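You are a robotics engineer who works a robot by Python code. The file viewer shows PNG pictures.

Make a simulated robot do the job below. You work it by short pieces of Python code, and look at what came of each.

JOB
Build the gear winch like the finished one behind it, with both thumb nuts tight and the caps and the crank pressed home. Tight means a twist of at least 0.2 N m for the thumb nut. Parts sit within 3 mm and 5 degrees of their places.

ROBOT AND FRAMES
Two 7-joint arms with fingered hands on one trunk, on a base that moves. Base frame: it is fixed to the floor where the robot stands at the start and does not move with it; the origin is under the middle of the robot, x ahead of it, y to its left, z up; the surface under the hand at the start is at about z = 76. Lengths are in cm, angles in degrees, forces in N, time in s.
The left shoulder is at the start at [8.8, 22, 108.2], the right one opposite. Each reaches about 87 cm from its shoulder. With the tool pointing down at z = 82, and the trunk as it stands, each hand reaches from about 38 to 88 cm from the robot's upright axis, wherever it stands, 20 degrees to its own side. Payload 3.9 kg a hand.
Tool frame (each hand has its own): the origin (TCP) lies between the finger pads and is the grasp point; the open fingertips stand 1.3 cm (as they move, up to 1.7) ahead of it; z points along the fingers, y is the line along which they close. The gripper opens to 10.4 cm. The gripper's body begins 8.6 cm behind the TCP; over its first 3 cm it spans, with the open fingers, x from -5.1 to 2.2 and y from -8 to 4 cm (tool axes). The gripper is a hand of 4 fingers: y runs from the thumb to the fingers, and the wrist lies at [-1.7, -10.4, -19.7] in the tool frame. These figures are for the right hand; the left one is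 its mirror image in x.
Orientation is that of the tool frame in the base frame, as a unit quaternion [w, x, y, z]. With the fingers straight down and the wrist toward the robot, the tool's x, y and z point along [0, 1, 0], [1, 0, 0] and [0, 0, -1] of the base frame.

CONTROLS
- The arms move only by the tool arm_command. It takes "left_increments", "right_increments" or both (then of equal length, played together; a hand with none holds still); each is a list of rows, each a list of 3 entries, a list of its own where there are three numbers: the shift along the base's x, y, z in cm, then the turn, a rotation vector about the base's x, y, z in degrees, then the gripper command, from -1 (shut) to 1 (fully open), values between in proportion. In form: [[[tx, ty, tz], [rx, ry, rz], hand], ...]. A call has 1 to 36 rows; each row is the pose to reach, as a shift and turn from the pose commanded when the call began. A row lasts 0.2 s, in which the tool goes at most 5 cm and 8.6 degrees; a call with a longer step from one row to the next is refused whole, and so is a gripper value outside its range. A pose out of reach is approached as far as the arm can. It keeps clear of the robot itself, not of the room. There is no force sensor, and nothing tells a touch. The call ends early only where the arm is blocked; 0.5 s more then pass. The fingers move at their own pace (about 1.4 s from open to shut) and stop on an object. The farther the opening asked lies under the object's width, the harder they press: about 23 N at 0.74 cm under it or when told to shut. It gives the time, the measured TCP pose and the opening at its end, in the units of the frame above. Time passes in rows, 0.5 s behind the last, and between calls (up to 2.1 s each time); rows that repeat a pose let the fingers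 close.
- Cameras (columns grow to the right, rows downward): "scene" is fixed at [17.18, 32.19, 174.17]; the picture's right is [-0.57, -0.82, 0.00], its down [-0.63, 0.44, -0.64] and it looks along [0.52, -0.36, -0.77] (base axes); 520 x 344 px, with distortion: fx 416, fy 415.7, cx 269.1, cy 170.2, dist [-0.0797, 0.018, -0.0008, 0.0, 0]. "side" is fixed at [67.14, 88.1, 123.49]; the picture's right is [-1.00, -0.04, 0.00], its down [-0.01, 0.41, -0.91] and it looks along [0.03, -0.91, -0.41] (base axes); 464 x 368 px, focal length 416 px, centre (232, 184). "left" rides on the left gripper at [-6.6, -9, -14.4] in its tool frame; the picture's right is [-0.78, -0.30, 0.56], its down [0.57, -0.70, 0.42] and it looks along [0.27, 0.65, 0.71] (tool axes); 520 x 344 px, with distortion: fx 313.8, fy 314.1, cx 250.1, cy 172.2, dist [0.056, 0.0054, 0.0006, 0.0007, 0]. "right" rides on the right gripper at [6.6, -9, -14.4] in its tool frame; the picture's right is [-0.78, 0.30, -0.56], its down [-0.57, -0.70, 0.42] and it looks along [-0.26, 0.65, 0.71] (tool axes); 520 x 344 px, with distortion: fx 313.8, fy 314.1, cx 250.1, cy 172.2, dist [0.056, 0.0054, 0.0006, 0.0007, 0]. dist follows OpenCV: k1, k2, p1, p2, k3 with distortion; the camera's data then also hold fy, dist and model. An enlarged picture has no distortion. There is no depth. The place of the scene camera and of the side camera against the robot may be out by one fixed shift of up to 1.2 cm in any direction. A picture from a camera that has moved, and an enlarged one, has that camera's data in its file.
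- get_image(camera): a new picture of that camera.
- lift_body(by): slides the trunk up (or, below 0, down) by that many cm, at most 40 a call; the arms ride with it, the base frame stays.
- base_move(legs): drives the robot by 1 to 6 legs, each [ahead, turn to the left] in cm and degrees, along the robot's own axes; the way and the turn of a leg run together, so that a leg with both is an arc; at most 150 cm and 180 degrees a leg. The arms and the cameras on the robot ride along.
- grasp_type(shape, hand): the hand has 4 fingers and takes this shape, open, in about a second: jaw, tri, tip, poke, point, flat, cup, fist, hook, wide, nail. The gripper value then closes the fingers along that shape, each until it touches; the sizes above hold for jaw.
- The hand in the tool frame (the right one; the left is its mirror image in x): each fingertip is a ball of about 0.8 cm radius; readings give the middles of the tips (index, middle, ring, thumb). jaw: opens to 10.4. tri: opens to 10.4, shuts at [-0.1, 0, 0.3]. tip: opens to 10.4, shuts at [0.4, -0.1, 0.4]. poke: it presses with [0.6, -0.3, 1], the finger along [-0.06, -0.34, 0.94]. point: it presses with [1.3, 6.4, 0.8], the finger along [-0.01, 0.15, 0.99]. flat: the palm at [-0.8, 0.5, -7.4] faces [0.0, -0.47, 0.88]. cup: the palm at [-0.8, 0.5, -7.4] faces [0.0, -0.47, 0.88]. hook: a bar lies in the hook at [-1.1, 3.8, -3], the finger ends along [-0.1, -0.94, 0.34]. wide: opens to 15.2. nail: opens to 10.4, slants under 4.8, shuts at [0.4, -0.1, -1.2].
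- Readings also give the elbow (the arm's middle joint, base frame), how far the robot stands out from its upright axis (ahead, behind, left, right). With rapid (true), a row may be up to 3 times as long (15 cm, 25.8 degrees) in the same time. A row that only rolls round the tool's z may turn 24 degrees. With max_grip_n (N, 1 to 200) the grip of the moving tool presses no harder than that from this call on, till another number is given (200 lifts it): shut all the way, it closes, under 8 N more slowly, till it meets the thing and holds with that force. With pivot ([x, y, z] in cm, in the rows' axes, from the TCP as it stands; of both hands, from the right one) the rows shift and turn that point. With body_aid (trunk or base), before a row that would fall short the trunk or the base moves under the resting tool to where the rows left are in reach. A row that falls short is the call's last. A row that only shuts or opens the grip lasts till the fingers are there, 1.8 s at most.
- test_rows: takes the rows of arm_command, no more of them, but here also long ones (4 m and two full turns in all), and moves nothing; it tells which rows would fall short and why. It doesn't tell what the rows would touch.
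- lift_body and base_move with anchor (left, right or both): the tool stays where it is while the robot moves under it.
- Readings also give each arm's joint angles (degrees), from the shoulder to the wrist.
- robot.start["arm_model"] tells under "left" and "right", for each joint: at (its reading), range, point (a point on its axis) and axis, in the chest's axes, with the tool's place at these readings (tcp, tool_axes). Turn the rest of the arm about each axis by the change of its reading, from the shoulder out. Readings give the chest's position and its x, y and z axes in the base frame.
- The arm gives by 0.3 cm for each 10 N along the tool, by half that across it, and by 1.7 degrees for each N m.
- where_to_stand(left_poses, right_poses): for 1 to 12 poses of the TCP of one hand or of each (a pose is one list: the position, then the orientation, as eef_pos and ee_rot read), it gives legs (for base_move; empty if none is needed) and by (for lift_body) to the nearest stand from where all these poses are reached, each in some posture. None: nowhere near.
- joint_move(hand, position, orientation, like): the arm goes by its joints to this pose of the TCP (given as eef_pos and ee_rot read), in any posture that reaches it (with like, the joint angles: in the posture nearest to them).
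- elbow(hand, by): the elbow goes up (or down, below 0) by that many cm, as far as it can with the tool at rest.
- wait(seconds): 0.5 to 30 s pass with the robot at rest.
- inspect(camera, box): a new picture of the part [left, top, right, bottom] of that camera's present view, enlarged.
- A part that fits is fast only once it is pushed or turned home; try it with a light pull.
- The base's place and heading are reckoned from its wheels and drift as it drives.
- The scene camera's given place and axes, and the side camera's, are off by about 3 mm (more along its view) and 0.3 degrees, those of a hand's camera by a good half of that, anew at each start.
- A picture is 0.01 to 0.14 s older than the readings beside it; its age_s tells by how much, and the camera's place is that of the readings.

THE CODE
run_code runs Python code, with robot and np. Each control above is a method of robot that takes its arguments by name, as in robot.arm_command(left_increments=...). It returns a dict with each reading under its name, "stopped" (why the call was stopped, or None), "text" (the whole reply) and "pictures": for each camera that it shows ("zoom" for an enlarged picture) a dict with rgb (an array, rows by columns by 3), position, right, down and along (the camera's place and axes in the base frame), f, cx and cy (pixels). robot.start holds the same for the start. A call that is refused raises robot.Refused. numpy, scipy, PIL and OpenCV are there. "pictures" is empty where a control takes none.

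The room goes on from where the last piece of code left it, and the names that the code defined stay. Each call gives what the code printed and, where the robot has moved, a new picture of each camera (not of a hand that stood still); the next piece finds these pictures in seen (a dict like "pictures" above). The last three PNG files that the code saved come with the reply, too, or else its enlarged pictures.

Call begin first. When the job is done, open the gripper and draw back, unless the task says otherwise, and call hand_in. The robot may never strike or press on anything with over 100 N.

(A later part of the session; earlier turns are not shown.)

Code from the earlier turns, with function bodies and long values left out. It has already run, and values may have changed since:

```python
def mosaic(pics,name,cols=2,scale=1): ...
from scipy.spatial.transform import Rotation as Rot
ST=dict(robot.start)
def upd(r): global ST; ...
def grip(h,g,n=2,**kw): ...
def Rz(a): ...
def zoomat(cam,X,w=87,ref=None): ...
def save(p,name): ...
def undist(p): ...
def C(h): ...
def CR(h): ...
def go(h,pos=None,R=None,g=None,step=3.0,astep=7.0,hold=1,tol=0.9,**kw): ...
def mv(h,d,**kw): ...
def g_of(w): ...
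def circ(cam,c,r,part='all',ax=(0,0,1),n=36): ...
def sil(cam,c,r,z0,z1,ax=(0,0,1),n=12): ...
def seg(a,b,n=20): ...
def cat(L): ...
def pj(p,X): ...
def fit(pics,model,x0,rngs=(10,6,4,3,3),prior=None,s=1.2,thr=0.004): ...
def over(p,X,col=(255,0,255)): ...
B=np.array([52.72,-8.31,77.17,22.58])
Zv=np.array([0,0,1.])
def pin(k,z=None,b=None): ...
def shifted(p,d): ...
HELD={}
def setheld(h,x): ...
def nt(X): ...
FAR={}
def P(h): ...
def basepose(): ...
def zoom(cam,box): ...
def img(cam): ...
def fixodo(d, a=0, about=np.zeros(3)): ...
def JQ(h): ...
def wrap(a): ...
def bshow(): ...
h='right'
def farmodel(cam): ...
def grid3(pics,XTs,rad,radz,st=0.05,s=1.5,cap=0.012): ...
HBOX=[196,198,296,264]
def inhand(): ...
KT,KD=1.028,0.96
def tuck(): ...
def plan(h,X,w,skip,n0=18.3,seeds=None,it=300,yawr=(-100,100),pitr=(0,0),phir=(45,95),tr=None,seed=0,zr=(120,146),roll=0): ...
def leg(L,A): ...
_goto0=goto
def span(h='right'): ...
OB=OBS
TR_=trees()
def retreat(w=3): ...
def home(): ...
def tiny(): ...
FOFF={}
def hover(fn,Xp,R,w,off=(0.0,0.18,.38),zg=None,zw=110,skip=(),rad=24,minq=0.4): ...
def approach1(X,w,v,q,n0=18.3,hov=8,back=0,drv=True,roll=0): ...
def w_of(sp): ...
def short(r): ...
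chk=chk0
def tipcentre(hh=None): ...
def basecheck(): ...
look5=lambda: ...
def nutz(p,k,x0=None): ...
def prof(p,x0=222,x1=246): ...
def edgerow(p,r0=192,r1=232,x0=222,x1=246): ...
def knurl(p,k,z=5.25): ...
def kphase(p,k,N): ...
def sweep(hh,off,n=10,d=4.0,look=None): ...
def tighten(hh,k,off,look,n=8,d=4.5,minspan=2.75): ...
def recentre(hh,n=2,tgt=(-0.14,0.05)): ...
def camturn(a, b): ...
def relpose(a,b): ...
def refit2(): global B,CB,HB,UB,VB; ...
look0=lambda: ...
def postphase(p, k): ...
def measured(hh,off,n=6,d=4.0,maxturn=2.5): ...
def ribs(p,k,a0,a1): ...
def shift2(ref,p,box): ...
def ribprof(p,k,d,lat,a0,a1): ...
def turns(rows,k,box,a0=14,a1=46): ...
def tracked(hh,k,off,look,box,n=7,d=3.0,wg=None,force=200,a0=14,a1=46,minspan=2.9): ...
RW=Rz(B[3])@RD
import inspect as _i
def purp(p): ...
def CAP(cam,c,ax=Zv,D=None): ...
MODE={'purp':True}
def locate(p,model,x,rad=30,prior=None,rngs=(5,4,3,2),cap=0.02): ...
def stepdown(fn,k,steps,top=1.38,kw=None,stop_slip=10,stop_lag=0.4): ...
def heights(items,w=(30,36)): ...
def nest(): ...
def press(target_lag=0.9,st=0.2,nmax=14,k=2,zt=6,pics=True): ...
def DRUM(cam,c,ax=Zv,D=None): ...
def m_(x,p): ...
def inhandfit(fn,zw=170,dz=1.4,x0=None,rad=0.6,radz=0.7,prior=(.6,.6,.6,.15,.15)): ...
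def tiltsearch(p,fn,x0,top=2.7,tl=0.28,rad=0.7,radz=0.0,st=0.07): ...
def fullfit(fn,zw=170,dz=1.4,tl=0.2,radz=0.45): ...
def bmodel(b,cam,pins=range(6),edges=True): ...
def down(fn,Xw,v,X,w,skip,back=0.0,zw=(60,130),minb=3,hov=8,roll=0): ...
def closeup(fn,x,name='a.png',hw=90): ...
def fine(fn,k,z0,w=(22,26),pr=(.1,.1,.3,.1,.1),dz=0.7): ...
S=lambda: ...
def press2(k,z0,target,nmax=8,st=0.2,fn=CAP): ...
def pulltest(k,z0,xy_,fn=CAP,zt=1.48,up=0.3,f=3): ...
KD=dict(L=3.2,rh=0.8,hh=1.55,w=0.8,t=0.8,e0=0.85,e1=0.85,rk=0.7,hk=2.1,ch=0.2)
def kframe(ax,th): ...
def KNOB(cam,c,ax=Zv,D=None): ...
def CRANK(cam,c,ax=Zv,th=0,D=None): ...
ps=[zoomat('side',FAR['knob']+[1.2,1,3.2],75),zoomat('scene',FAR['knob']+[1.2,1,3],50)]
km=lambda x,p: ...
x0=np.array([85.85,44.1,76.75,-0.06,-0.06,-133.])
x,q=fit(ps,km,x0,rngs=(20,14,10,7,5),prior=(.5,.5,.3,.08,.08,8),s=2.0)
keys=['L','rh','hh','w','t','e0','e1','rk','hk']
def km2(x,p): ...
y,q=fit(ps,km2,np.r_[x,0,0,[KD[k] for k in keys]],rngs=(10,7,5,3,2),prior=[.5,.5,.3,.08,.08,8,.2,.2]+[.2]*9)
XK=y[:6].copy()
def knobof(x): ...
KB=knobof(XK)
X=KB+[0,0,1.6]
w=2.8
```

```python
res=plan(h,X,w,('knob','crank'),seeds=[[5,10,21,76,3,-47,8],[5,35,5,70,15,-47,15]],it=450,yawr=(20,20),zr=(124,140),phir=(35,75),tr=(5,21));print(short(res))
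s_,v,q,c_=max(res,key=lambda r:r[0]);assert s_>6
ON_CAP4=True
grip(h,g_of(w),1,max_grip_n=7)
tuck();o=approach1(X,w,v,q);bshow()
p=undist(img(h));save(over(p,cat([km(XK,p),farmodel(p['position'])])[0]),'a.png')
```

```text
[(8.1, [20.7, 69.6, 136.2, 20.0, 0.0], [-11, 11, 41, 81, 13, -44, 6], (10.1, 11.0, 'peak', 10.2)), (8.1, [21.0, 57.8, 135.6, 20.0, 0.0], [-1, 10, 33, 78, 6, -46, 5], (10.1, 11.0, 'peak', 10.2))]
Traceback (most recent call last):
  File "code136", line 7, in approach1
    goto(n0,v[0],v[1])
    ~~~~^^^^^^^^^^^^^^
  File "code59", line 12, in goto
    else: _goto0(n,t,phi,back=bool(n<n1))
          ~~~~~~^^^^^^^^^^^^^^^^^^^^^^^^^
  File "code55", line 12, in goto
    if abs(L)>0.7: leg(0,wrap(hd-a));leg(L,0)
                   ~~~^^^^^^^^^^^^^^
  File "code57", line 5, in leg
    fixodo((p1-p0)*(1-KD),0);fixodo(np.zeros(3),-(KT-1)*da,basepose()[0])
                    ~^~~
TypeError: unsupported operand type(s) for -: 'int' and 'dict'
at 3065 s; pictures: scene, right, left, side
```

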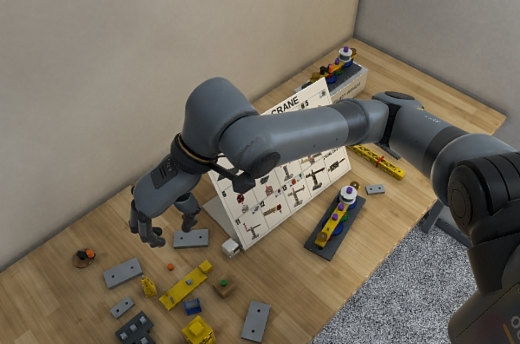

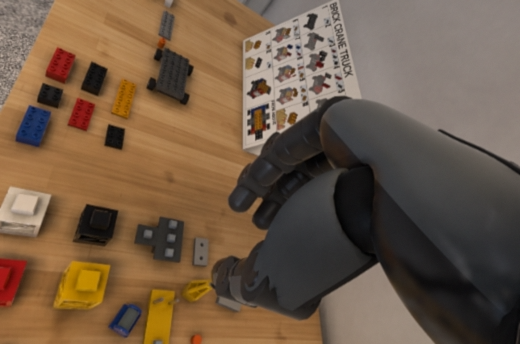

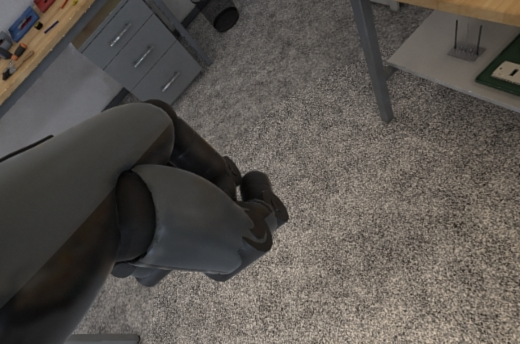

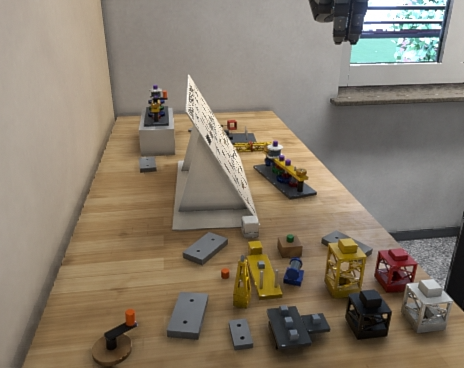

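```python
import linecache,re,types
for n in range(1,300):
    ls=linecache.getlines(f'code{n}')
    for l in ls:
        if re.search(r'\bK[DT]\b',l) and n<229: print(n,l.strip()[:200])
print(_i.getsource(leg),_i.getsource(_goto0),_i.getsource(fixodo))
mine={'S','L','F','NC','DD','ON','MODE','KB','XK','km','keys','press','nest','fine','heights','Rn','R1','BEF','POFF','D_','KD','XY4','Xd','Xc','Xq','KNOB','CRANK','kframe','purp','roll'}
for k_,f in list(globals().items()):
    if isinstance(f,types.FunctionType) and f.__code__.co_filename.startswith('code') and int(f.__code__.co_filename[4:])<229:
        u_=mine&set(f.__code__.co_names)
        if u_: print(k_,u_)
bshow();tiny()
```

```text
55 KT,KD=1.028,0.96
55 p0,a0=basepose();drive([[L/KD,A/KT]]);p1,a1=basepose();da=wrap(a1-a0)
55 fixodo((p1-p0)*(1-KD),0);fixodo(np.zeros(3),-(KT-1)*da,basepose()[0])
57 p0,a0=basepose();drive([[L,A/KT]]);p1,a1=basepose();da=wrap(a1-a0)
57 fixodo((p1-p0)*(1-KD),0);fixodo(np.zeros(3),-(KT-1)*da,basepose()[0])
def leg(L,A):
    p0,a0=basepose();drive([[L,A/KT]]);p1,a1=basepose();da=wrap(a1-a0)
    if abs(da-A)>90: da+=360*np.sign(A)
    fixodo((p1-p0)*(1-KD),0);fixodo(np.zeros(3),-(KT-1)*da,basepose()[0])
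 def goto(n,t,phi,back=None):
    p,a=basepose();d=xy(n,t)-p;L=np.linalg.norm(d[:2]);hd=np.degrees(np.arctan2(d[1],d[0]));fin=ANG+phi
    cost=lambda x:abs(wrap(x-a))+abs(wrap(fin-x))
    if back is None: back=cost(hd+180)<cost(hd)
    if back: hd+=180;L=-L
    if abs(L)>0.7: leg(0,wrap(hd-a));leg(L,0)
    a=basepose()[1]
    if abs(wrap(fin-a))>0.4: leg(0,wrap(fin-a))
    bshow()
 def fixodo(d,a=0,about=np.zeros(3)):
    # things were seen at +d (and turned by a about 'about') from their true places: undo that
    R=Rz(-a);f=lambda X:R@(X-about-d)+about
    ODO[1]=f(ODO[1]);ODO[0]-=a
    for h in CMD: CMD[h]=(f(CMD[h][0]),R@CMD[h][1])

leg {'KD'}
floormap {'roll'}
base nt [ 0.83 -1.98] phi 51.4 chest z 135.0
at 3065 s; pictures: t.png
```

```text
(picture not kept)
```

```python
KR=dict(KD);KD=0.96
src=_i.getsource(KNOB)+'\n'+_i.getsource(CRANK)+'\n'+_i.getsource(knobof)
exec(src.replace('KD','KR'),globals())
fixodo(np.zeros(3),-(KT-1)*59.9,basepose()[0]);bshow()
o=approach1(X,w,v,q);bshow()
p=undist(img(h));save(over(p,cat([km(XK,p),farmodel(p['position'])])[0]),'a.png')
```

```text
base nt [ 0.83 -1.98] phi 53.1 chest z 135.0
base nt [18.77 20.23] phi 69.2 chest z 135.0
top [-14.  18.  45. 114.  17. -78.  11.] 0.0
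right [ 83.53  41.81 114.16] nt [89.86 25.52] open 2.73 J [-14, 18, 45, 113, 18, -78, 11]
base nt [18.77 20.23] phi 69.2 chest z 148.0
at 3075 s; pictures: scene, right, left, side, a.png
```

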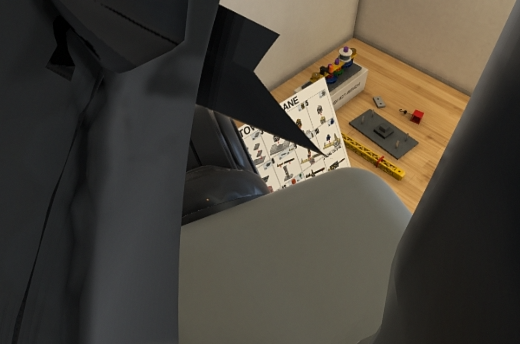

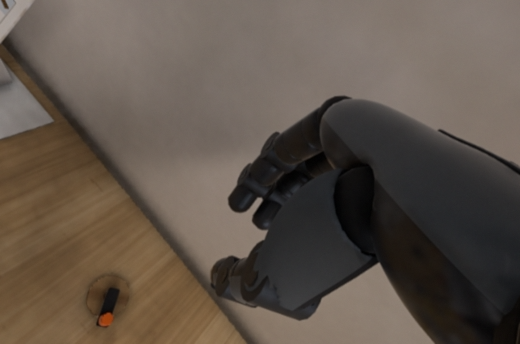

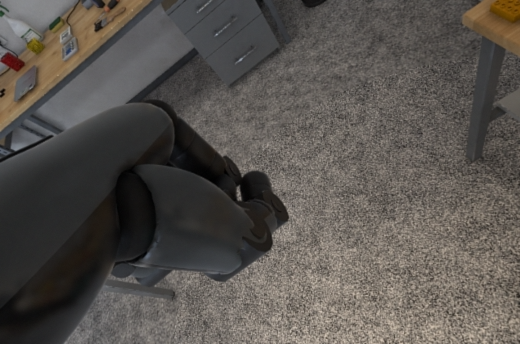

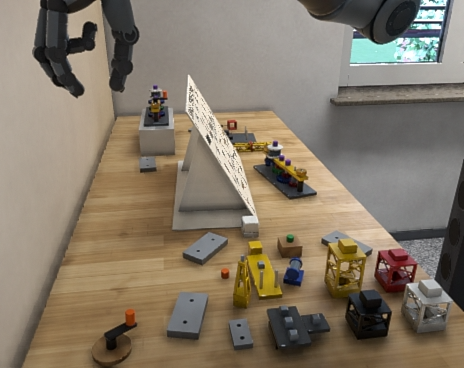

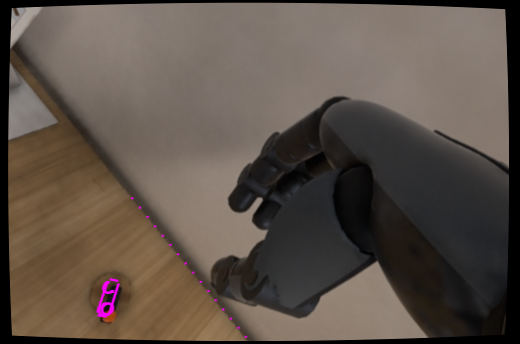

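```python
def KN(cam,c,ax=Zv): return CRANK(cam,np.array(c,float)-KB+XK[:3],np.array([XK[3],XK[4],1.]),XK[5])
R_,os0=down(KN,KB,v,X,w,('knob','crank'),zw=(90,170))
z=zoomat(h,KB+[1,1,-0.5],130);zs=zoomat('side',KB+[1.2,1,0.2],75)
keys=['L','rh','hh','w','t','e0','e1','rk','hk']
def km3(x,p):
    D=dict(KR);D.update(zip(keys,x[8:]));o=np.r_[x[6:8],0] if p is z else 0
    return CRANK(p['position'],x[:3]+o,np.array([x[3],x[4],1.]),x[5],D)
y,q_=fit([z,zs,ps[1]],km3,np.r_[XK,0,0,[KR[k] for k in keys]],rngs=(8,5,3,2),prior=[.3,.3,.1,.05,.05,3,.2,.2]+[.1]*9);print(y[:8],np.degrees(y[3:5]),dict(zip(keys,y[8:].round(2))),q_)
mosaic(os0+[over(z,km3(y,z)[0]),over(zs,km3(y,zs)[0])],'a.png',scale=1.3)
```

```text
shift [ 0.01 -1.06  0.  ] [93]
 descent 10.2 12.3 16.2
 shift [-0.06 -0.03  0.  ] [116]
right [83.5  41.65 88.77] nt [89.8  25.36] open 2.73 J [-17, 13, 39, 97, 15, -56, 10]
[  85.87   44.09   76.5    -0.05   -0.03 -133.65    0.02   -0.01] [-2.91 -1.79] {'L': np.float64(3.19), 'rh': np.float64(0.75), 'hh': np.float64(1.77), 'w': np.float64(0.74), 't': np.float64(0.83), 'e0': np.float64(0.75), 'e1': np.float64(0.74), 'rk': np.float64(0.71), 'hk': np.float64(1.93)} [100, 131, 123]
at 3079 s; pictures: scene, right, left, side, a.png
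```

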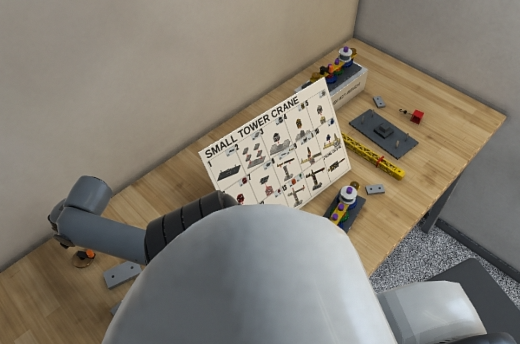

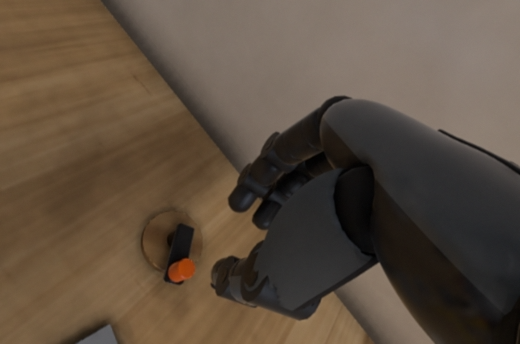

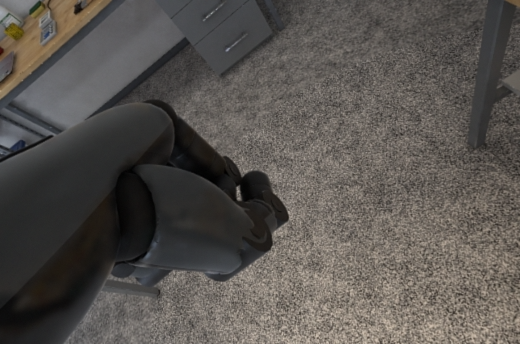

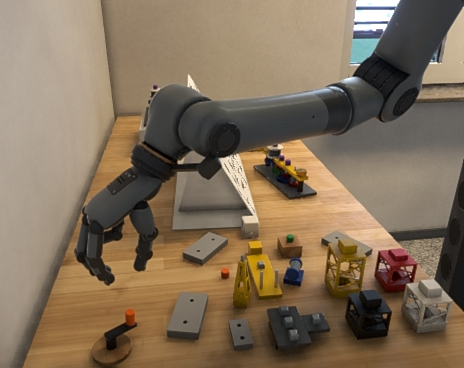

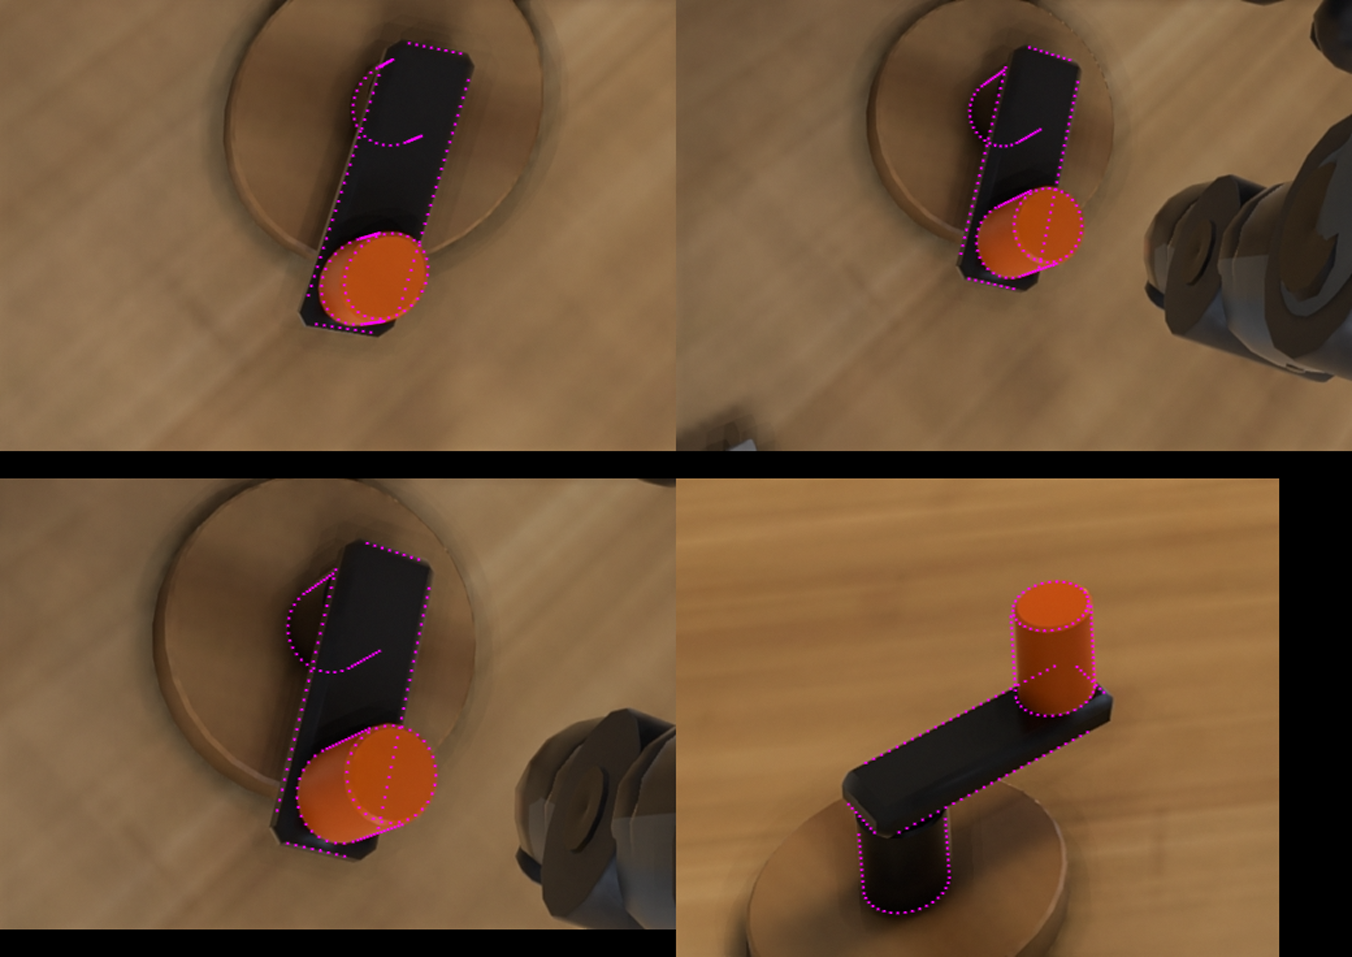

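```python
KB2=KB+[-0.07,-0.04,0]
def KN(cam,c,ax=Zv): return CRANK(cam,np.array(c,float)-KB2+XK[:3],np.array([XK[3],XK[4],1.]),XK[5])
Xp,os_=hover(KN,KB2,R_,w,off=(-0.08,0.2,.38),zg=80.95,skip=('knob','crank'),zw=170,minq=0.25)
mosaic(os_+[zoomat('side',KB+[1,1,0.5],70)],'a.png',cols=3);print(P(h),C(h),ST['right_fingertips'])
```

```text
seen [0.17 0.01] [111]
 clear (10.1, 10.9, 'peak', 10.3)
 part [83.57 41.76] [90] off [ 0.09 -0.  ]
 part [83.67 41.69] [94] off [-0.11  0.06]
 part [83.61 41.69] [99] off [ 0.   -0.03]
[83.51 41.75 81.  ] [83.43 41.68 80.95] [[0.83, 2.17, 0.46], [-1.11, 2.18, 0.4], [-3.02, -0.78, -5.47], [-0.02, -2.28, 0.4]]
at 3084 s; pictures: scene, right, side, a.png
```

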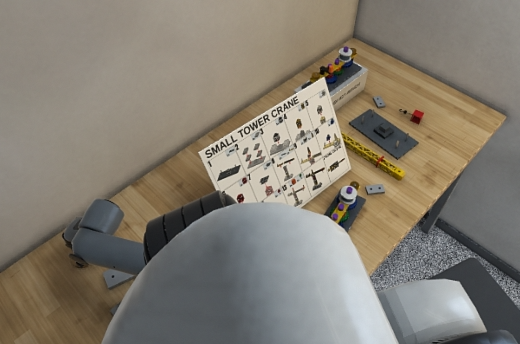

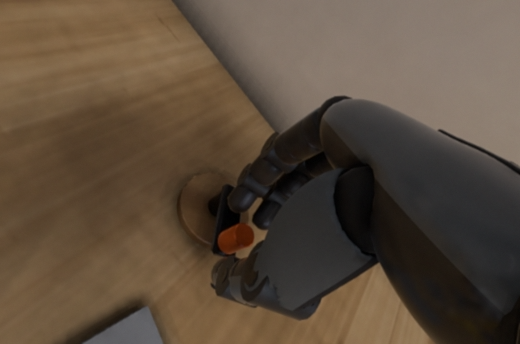

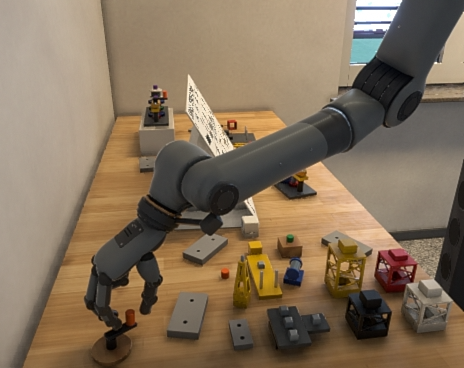

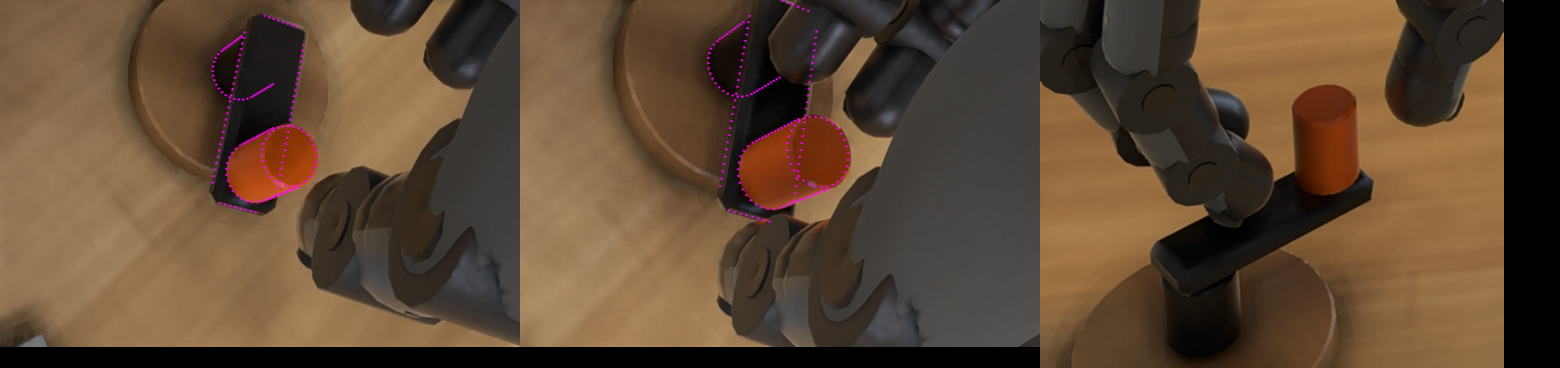

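```python
mv(h,[0,0,80.65-C(h)[2]],step=0.15,hold=2)
SZ_=lambda:zoomat('side',KB+[1,1,0.0],80)
i0=SZ_();grip(h,g_of(1.7),1,max_grip_n=7);grip(h,g_of(w_of(1.9)),6,max_grip_n=7);print(span(),ST['right_fingertips'],P(h)-C(h))
i1=SZ_();z=zoomat(h,KB+[0.8,0.8,0],170)
def kfit(pics,x0,rngs=(8,5,3,2),prior=(.3,.3,.2,.06,.06,6)):
    return fit(pics,km,x0,rngs=rngs,prior=prior)
x,q_=kfit([z,i1],XK);print(x,np.degrees(x[3:5]),q_)
mosaic([i0,over(i1,km(x,i1)[0]),over(z,km(x,z)[0])],'a.png',cols=3)
```

```text
2.22 [[0.83, 1.04, 0.4], [-1.17, 1.05, 0.23], [-2.97, -0.47, -6.36], [0.01, -1.18, 0.24]] [-0.02 -0.11 -0.05]
[  85.89   44.19   76.64   -0.03   -0.04 -132.23] [-1.54 -2.51] [35, 117]
at 3088 s; pictures: scene, right, side, a.png
```

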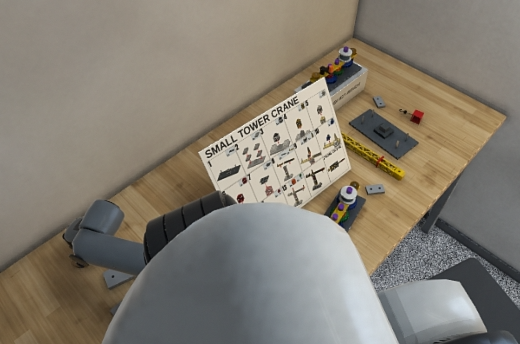

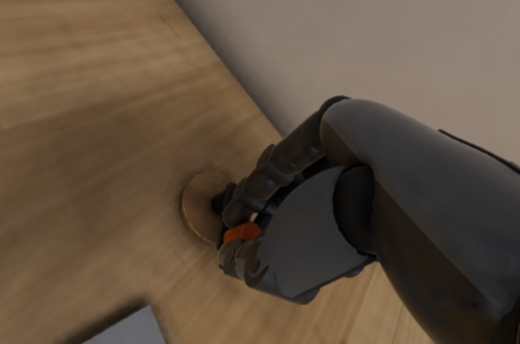

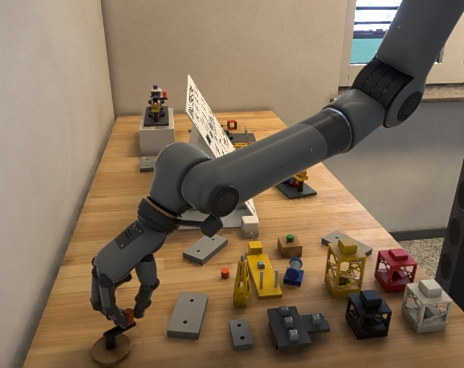

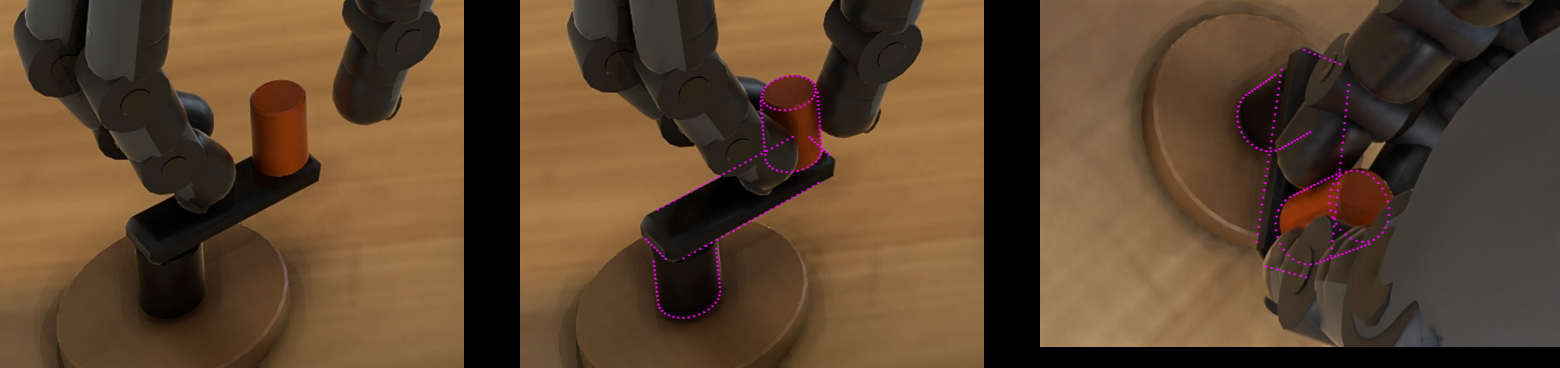

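```python
a=np.array([x[3],x[4],1.]);a/=np.linalg.norm(a);Rr=Rot.from_rotvec(np.cross(a,Zv)*0.9).as_matrix();pv=x[:3]+[0,0,0.5]+(C(h)-P(h))*0
go(h,pv+Rr@(C(h)-pv)+[0,0,0.15],Rr@CR(h),step=0.1,astep=1,hold=1)
ims=[SZ_()]
for dz in (0.4,0.5):
    mv(h,[0,0,dz],step=0.12,hold=1);ims.append(SZ_())
print(span());mosaic(ims,'a.png',cols=3)
```

```text
2.22
at 3093 s; pictures: scene, right, side, a.png
```

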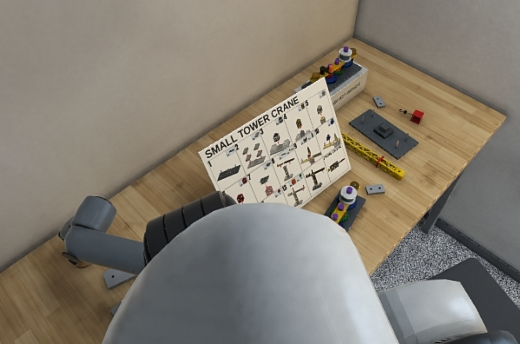

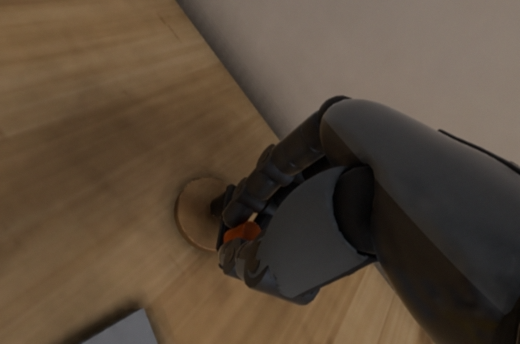

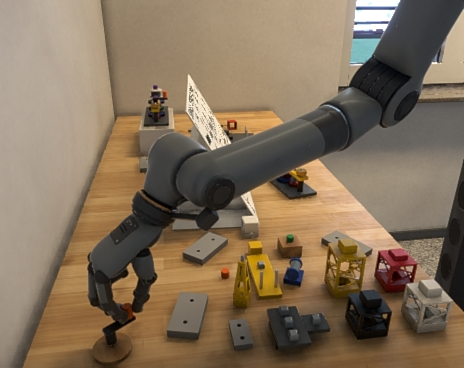

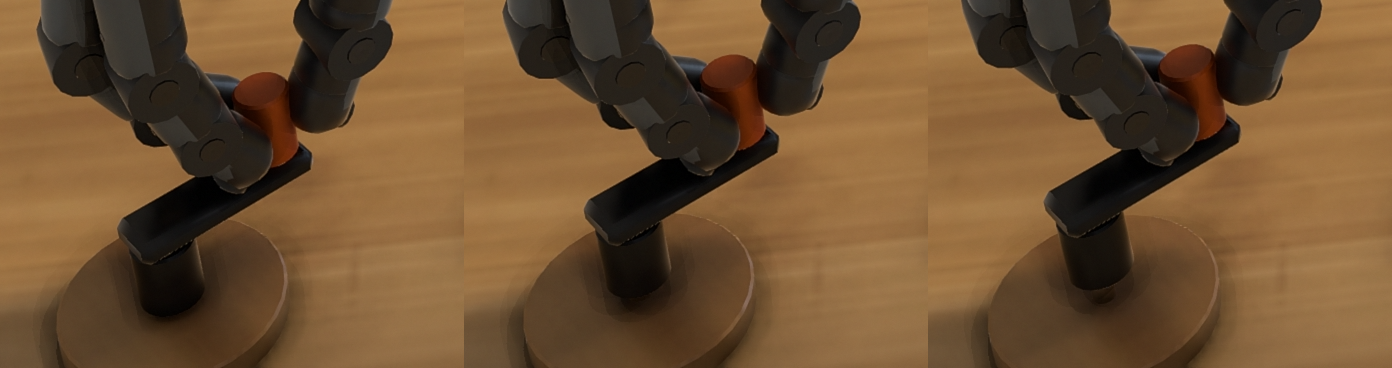

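```python
ims=[]
for dz in (0.5,1.2):
    mv(h,[0,0,dz],step=0.2,hold=2);ims.append(zoomat('side',KB+[1,1,1.0],90))
x0=x.copy();x0[2]+=2.75;x0[3:5]=0
zs=zoomat('side',x0[:3]+[-1,-1,2.2],80);z=zoomat(h,x0[:3]+[-1.2,-1.2,2.4],170)
x,q_=kfit([zs],x0,rngs=(16,12,8,5,3),prior=(.3,.3,.1,.15,.15,8));print(x,np.degrees(x[3:5]),q_)
x,q_=kfit([z,zs],x,rngs=(8,5,3,2),prior=(.3,.3,.2,.1,.1,8));print(x,np.degrees(x[3:5]),q_,span(),P(h),C(h))
mosaic(ims+[over(zs,km(x,zs)[0]),over(z,km(x,z)[0])],'a.png',cols=2,scale=1.3)
```

```text
[  85.86   43.88   78.98    0.08   -0.04 -133.69] [ 4.35 -2.03] [113]
[  85.81   44.01   79.11    0.07   -0.04 -133.86] [ 4.2  -2.26] [49, 115] 2.22 [83.59 41.82 83.52] [83.51 41.82 83.55]
at 3096 s; pictures: scene, right, side, a.png
```

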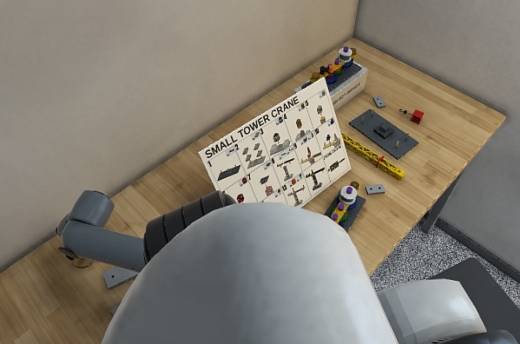

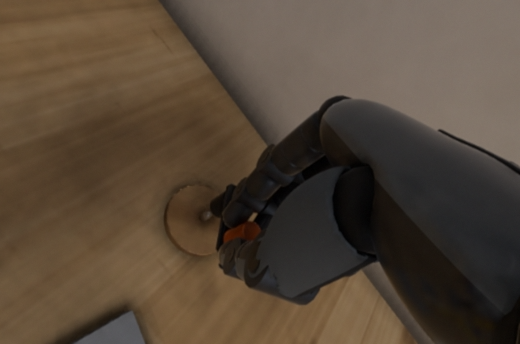

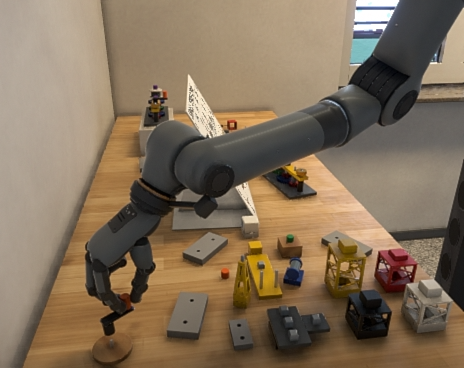

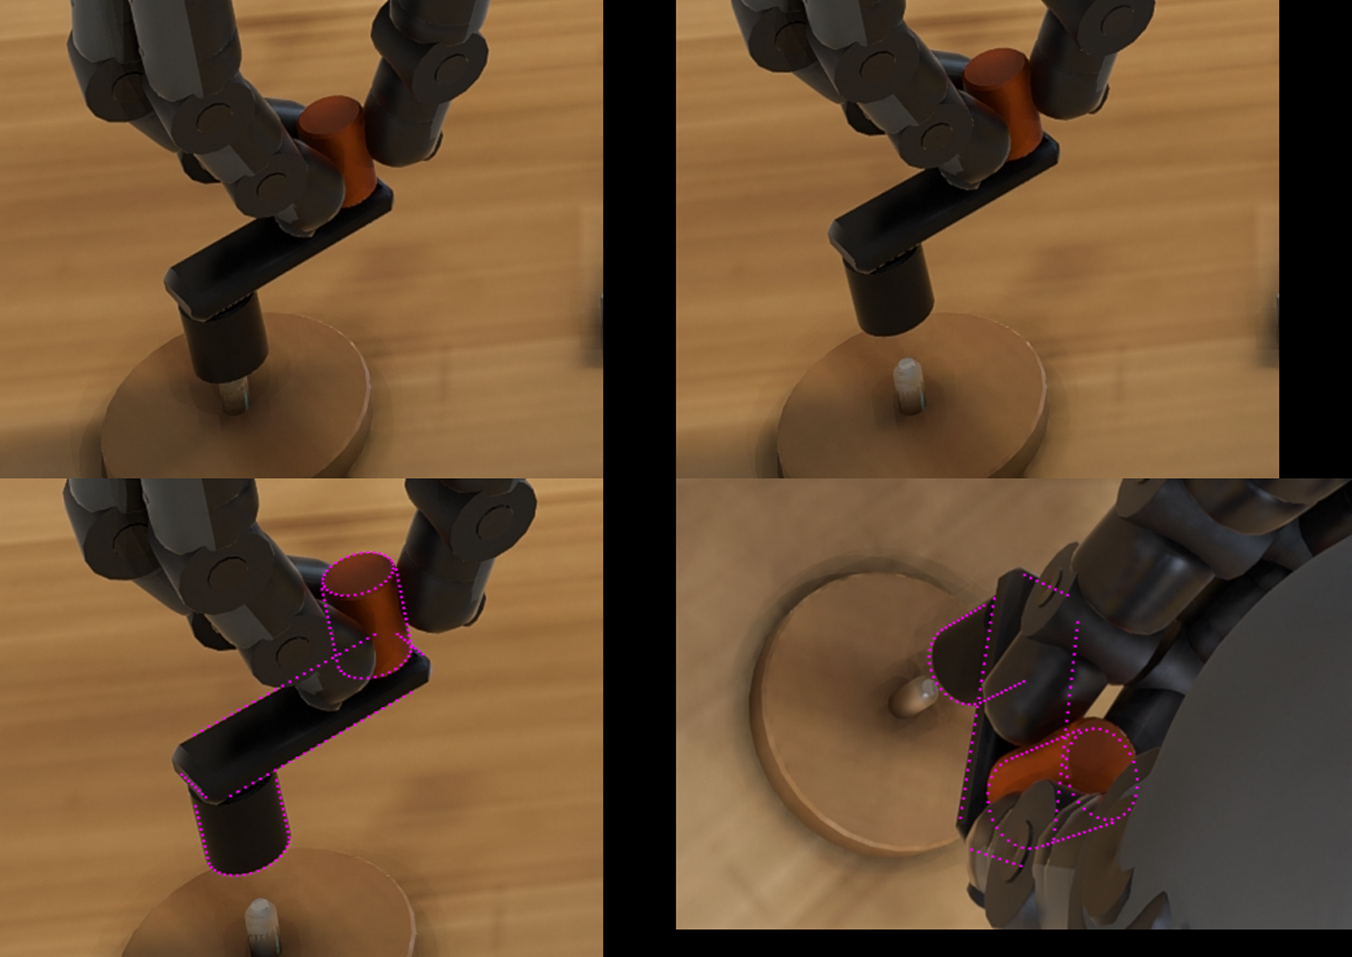

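```python
def setK(x):
    u,v_,a=kframe([x[3],x[4],1.],x[5]);HELD['K']=(CR(h).T@(x[:3]-C(h)),CR(h).T@a,CR(h).T@u);setheld(h,x)
def predK(pos=None,R=None):
    pos=C(h) if pos is None else pos;R=CR(h) if R is None else R;c,a,u=HELD['K'];a=R@a;u=R@u
    return np.r_[pos+R@c,a[:2]/a[2],np.degrees(np.arctan2(u[1],u[0]))]
setK(x);print(HELD['K'])
z=zoom(h,HBOX);uv0=pj(z,(knobof(x)+[0,0,0.8])[None])[0];ref0=inhand();chk.sp=span();print(uv0)
mv(h,[0,0,4],step=1);chk();upd(robot.wait(seconds=8));chk()
x0=predK();zs=zoomat('side',x0[:3]+[-1,-1,2.2],80);x,q_=kfit([zs],x0,prior=(.3,.3,.1,.15,.15,8));print(x-x0,np.degrees(x[3:5]),q_)
save(over(zs,km(x,zs)[0]),'a.png')
```

```text
(array([0.81, 3.27, 4.29]), array([-0.09,  0.  , -1.  ]), array([-0.27, -0.96,  0.02]))
[227.94 217.77]
 ok  (0, 0, 0.97) 2.22; ok  (-1, 1, 0.9) 2.17;[ 0.04 -0.21  0.08 -0.02  0.06 -2.35] [3.27 1.33] [112]
at 3105 s; pictures: scene, right, side, a.png
```

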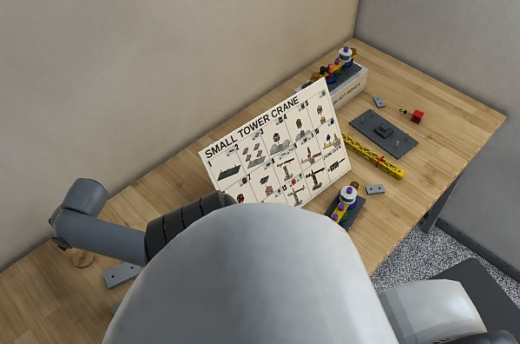

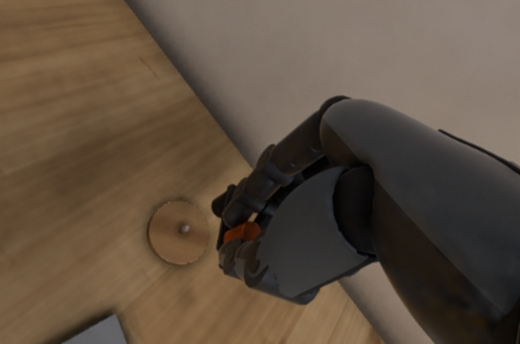

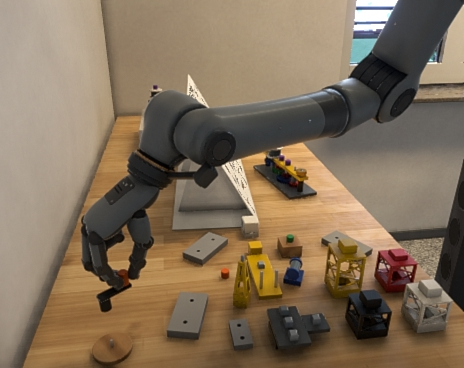

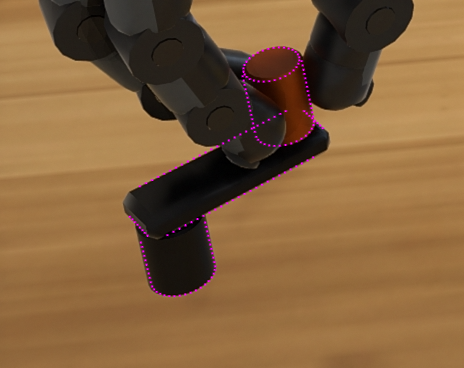

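```python
OB.pop('knob',None);TR_.pop('knob',None)
mv(h,[0,0,2],step=1);retreat(3);o=home();print(JQ(h),P(h)-C(h))
x0=predK();pz=[zoomat('side',x0[:3]+[-1,-0.5,2.2],60),zoomat('scene',x0[:3]+[-1,-0.5,2.2],70),zoomat(h,x0[:3]+[-1.2,-0.5,2.4],170)]
mosaic([o]+[over(p,km(x0,p)[0]) for p in pz],'a.png',cols=2,scale=1.3)
```

```text
ascent 9.9 10.1 18.6
 ok lift (0, 0, 0.9) 2.17; ok j0 (3, -1, 0.75) 2.15;base nt [0.69 0.28] phi -9.6 chest z 135.2
 ok home (4, 0, 0.72) 2.15; loc [ 0.06  0.35 -0.54] ratio 1.35 [449]
base nt [ 0.33 -0.54] phi -9.1 chest z 129.2
 loc [ 0.02 -0.16 -0.23] ratio 1.42 [312]
 ok  (2, -1, 0.85) 2.19;[ -4.   51.7 -16.3 122.8  39.  -59.6  14.3] [ 0.09 -0.11  0.02]
at 3127 s; pictures: scene, right, left, side, a.png
```

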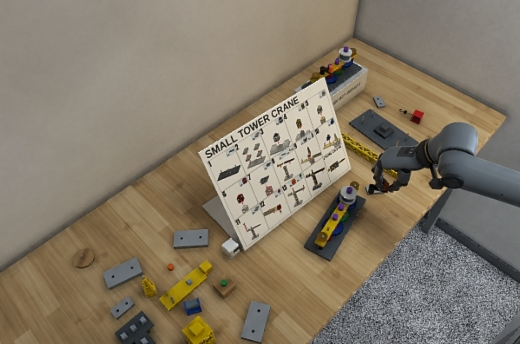

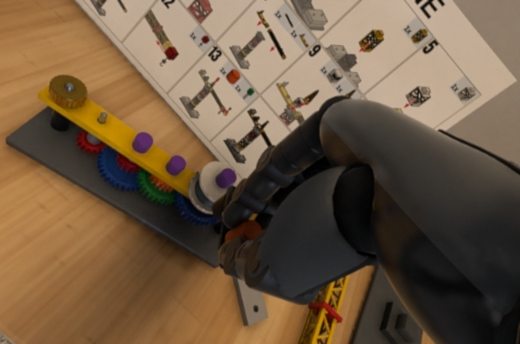

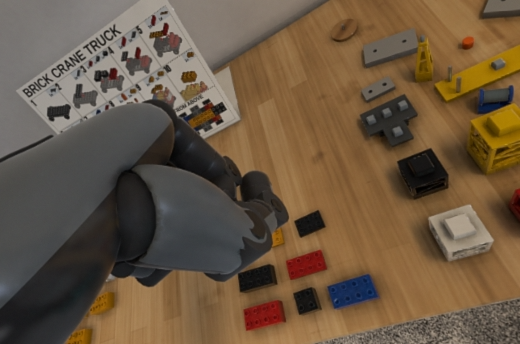

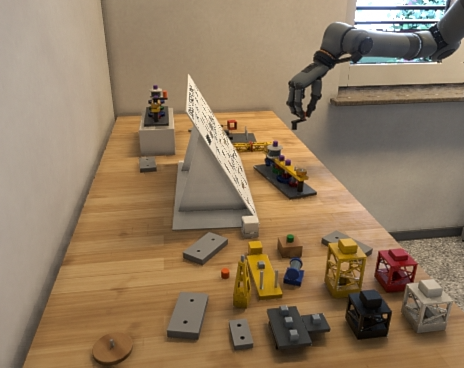

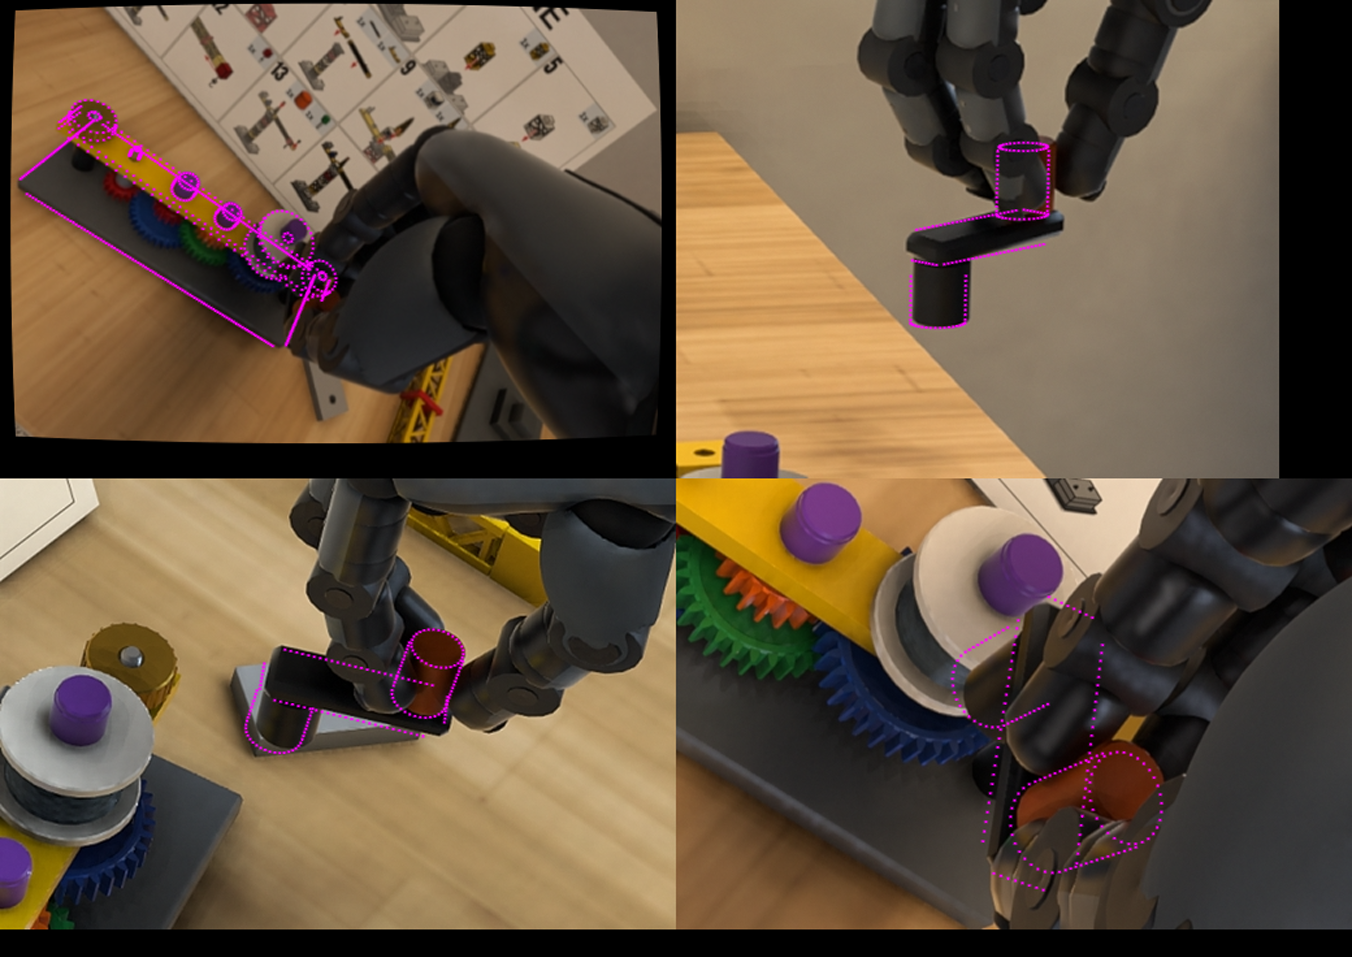

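```python
THW=B[3]-180
def kmeas(rad=0.35,prior=(.3,.3,.3,.06,.06,5),hand=False,k=1):
    x0=predK();m=0.5*(x0[:3]+knobof(x0))+[0,0,0.6]
    pics=[shifted(zoomat(c,m,w_),FOFF[c]) for c,w_ in(('side',44),('scene',50))]
    x0[:3]+=grid3(pics,[km(x0,p) for p in pics],rad,rad*0.8,st=0.05)
    x,q=fit(pics,km,x0,rngs=(8,6,4,3,2),prior=prior);setK(x)
    print('hub-pin',(x[:3]-pin(k)).round(2),'tilt',np.degrees(x[3:5]).round(1),'dir',round(wrap(x[5]-THW),1),q);return x,pics
def kpose(x,dz,tilt=1.0,yaw=1.0,f=1.0):
    a=np.array([x[3],x[4],1.]);a/=np.linalg.norm(a);Rn=Rz(-wrap(x[5]-THW)*yaw)@Rot.from_rotvec(np.cross(a,Zv)*tilt).as_matrix()@CR(h)
    tg=pin(1)+Zv*dz;tg[:2]=x[:2]+(tg[:2]-x[:2])*f
    return tg-Rn@HELD['K'][0],Rn
def kview(x,pics,name='a.png'):
    mosaic([over(p,km(x,p)[0]) for p in pics]+[zoomat(h,x[:3]+[0,0,1],150),zoomat('side',x[:3]+[0,0,.2],24),zoomat('scene',x[:3]+[0,0,.2],28)],name,cols=3)
x,pics=kmeas(0.5)
t,Rn=kpose(x,1.2);print(t,np.degrees(Rot.from_matrix(Rn@RW.T).as_rotvec()))
go(h,[t[0],t[1],92.5],Rn,step=2);go(h,t,step=1,hold=2);chk()
x,pics=kmeas(0.5);kview(x,pics);print(JQ(h))
```

```text
hub-pin [ -0.67 -12.46   6.08] tilt [ 2.3 -1.4] dir 14.3 [79, 91]
[ 51.17 -12.57  88.06] [ -1.72  -2.14 -14.07]
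 ok  (2, -2, 0.85) 2.24;hub-pin [ 0.04 -0.14  1.36] tilt [1.4 0.5] dir -2.5 [79, 99]
[  3.4  30.6 -38.  114.8  -0.1 -67.9  41.1]
at 3130 s; pictures: scene, right, side, a.png
```

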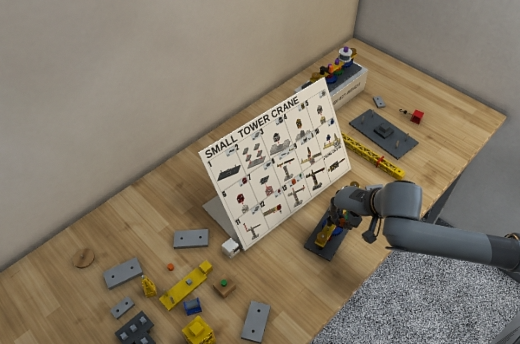

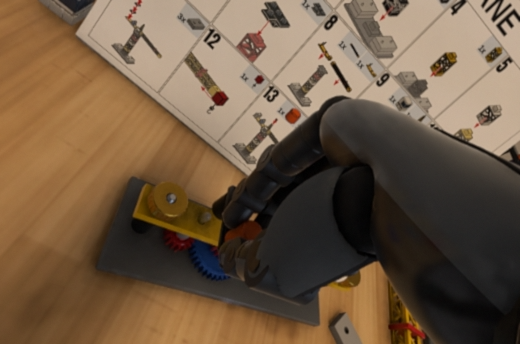

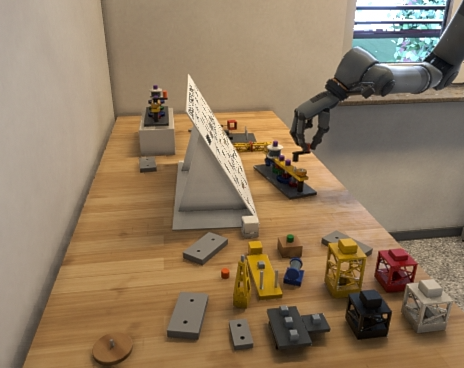

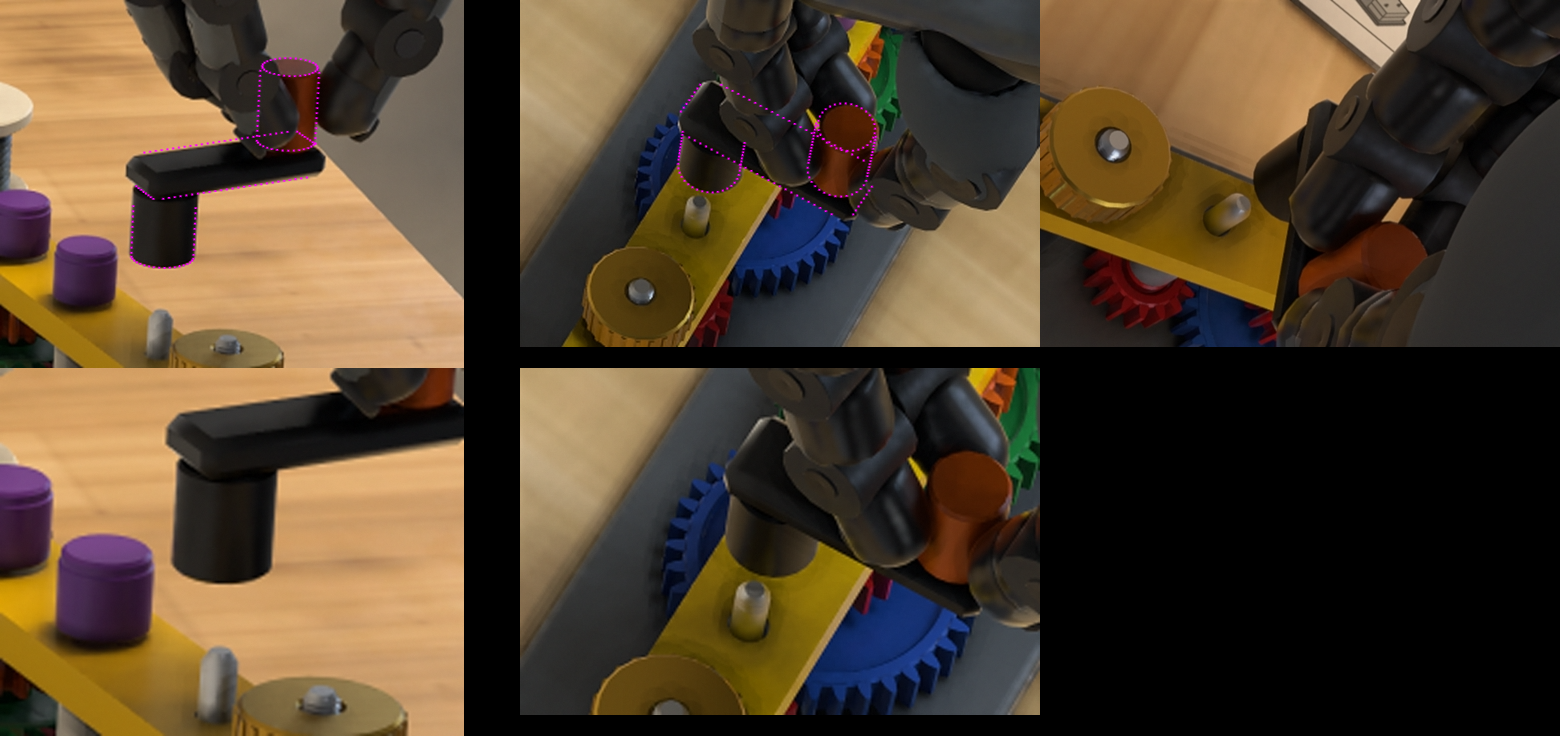

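```python
def HUB(cam,c,ax=Zv):
    c=np.array(c,float);ax=np.array(ax,float)/np.linalg.norm(ax)
    return cat([circ(cam,c+ax*0.03,KR['rh']-0.005,'near',ax,n=48),sil(cam,c,KR['rh'],0.1,1.1,ax,n=14)])
def kmeas2(**kw):
    x,pics=kmeas(**kw);y,q=fit(pics,lambda y,p:HUB(p['position'],y,np.r_[x[3:5],1]),x[:3],rngs=(3,2,2),prior=(.1,.1,.1));x[:3]=y;setK(x);print('   hub only',(y-pin(1)).round(2),q);return x,pics
for i in range(4):
    t,Rn=kpose(x,0.35,tilt=0.7 if i<2 else 0,yaw=0.7 if i<2 else 0,f=1 if i<2 else 0.6);go(h,t,Rn,step=0.6,hold=2)
    x,pics=kmeas2();e=x[:3]-pin(1)
    if i>0 and np.hypot(e[0],e[1])<0.05: break
kview(x,pics)
```

```text
hub-pin [ 0.01 -0.1   0.31] tilt [-0.2  0.7] dir -0.7 [76, 100]
   hub only [ 0.   -0.1   0.31] [36, 24]
hub-pin [-0.04  0.05  0.36] tilt [ 0.2 -0.6] dir -0.1 [85, 93]
   hub only [-0.04  0.05  0.37] [38, 29]
hub-pin [-0.03  0.04  0.4 ] tilt [ 0.  -0.1] dir 0.3 [85, 94]
   hub only [-0.02  0.04  0.41] [36, 29]
hub-pin [-0.   -0.07  0.29] tilt [ 0.2 -0.2] dir -0.1 [85, 96]
   hub only [ 0.   -0.07  0.3 ] [37, 28]
at 3133 s; pictures: scene, right, side, a.png
```

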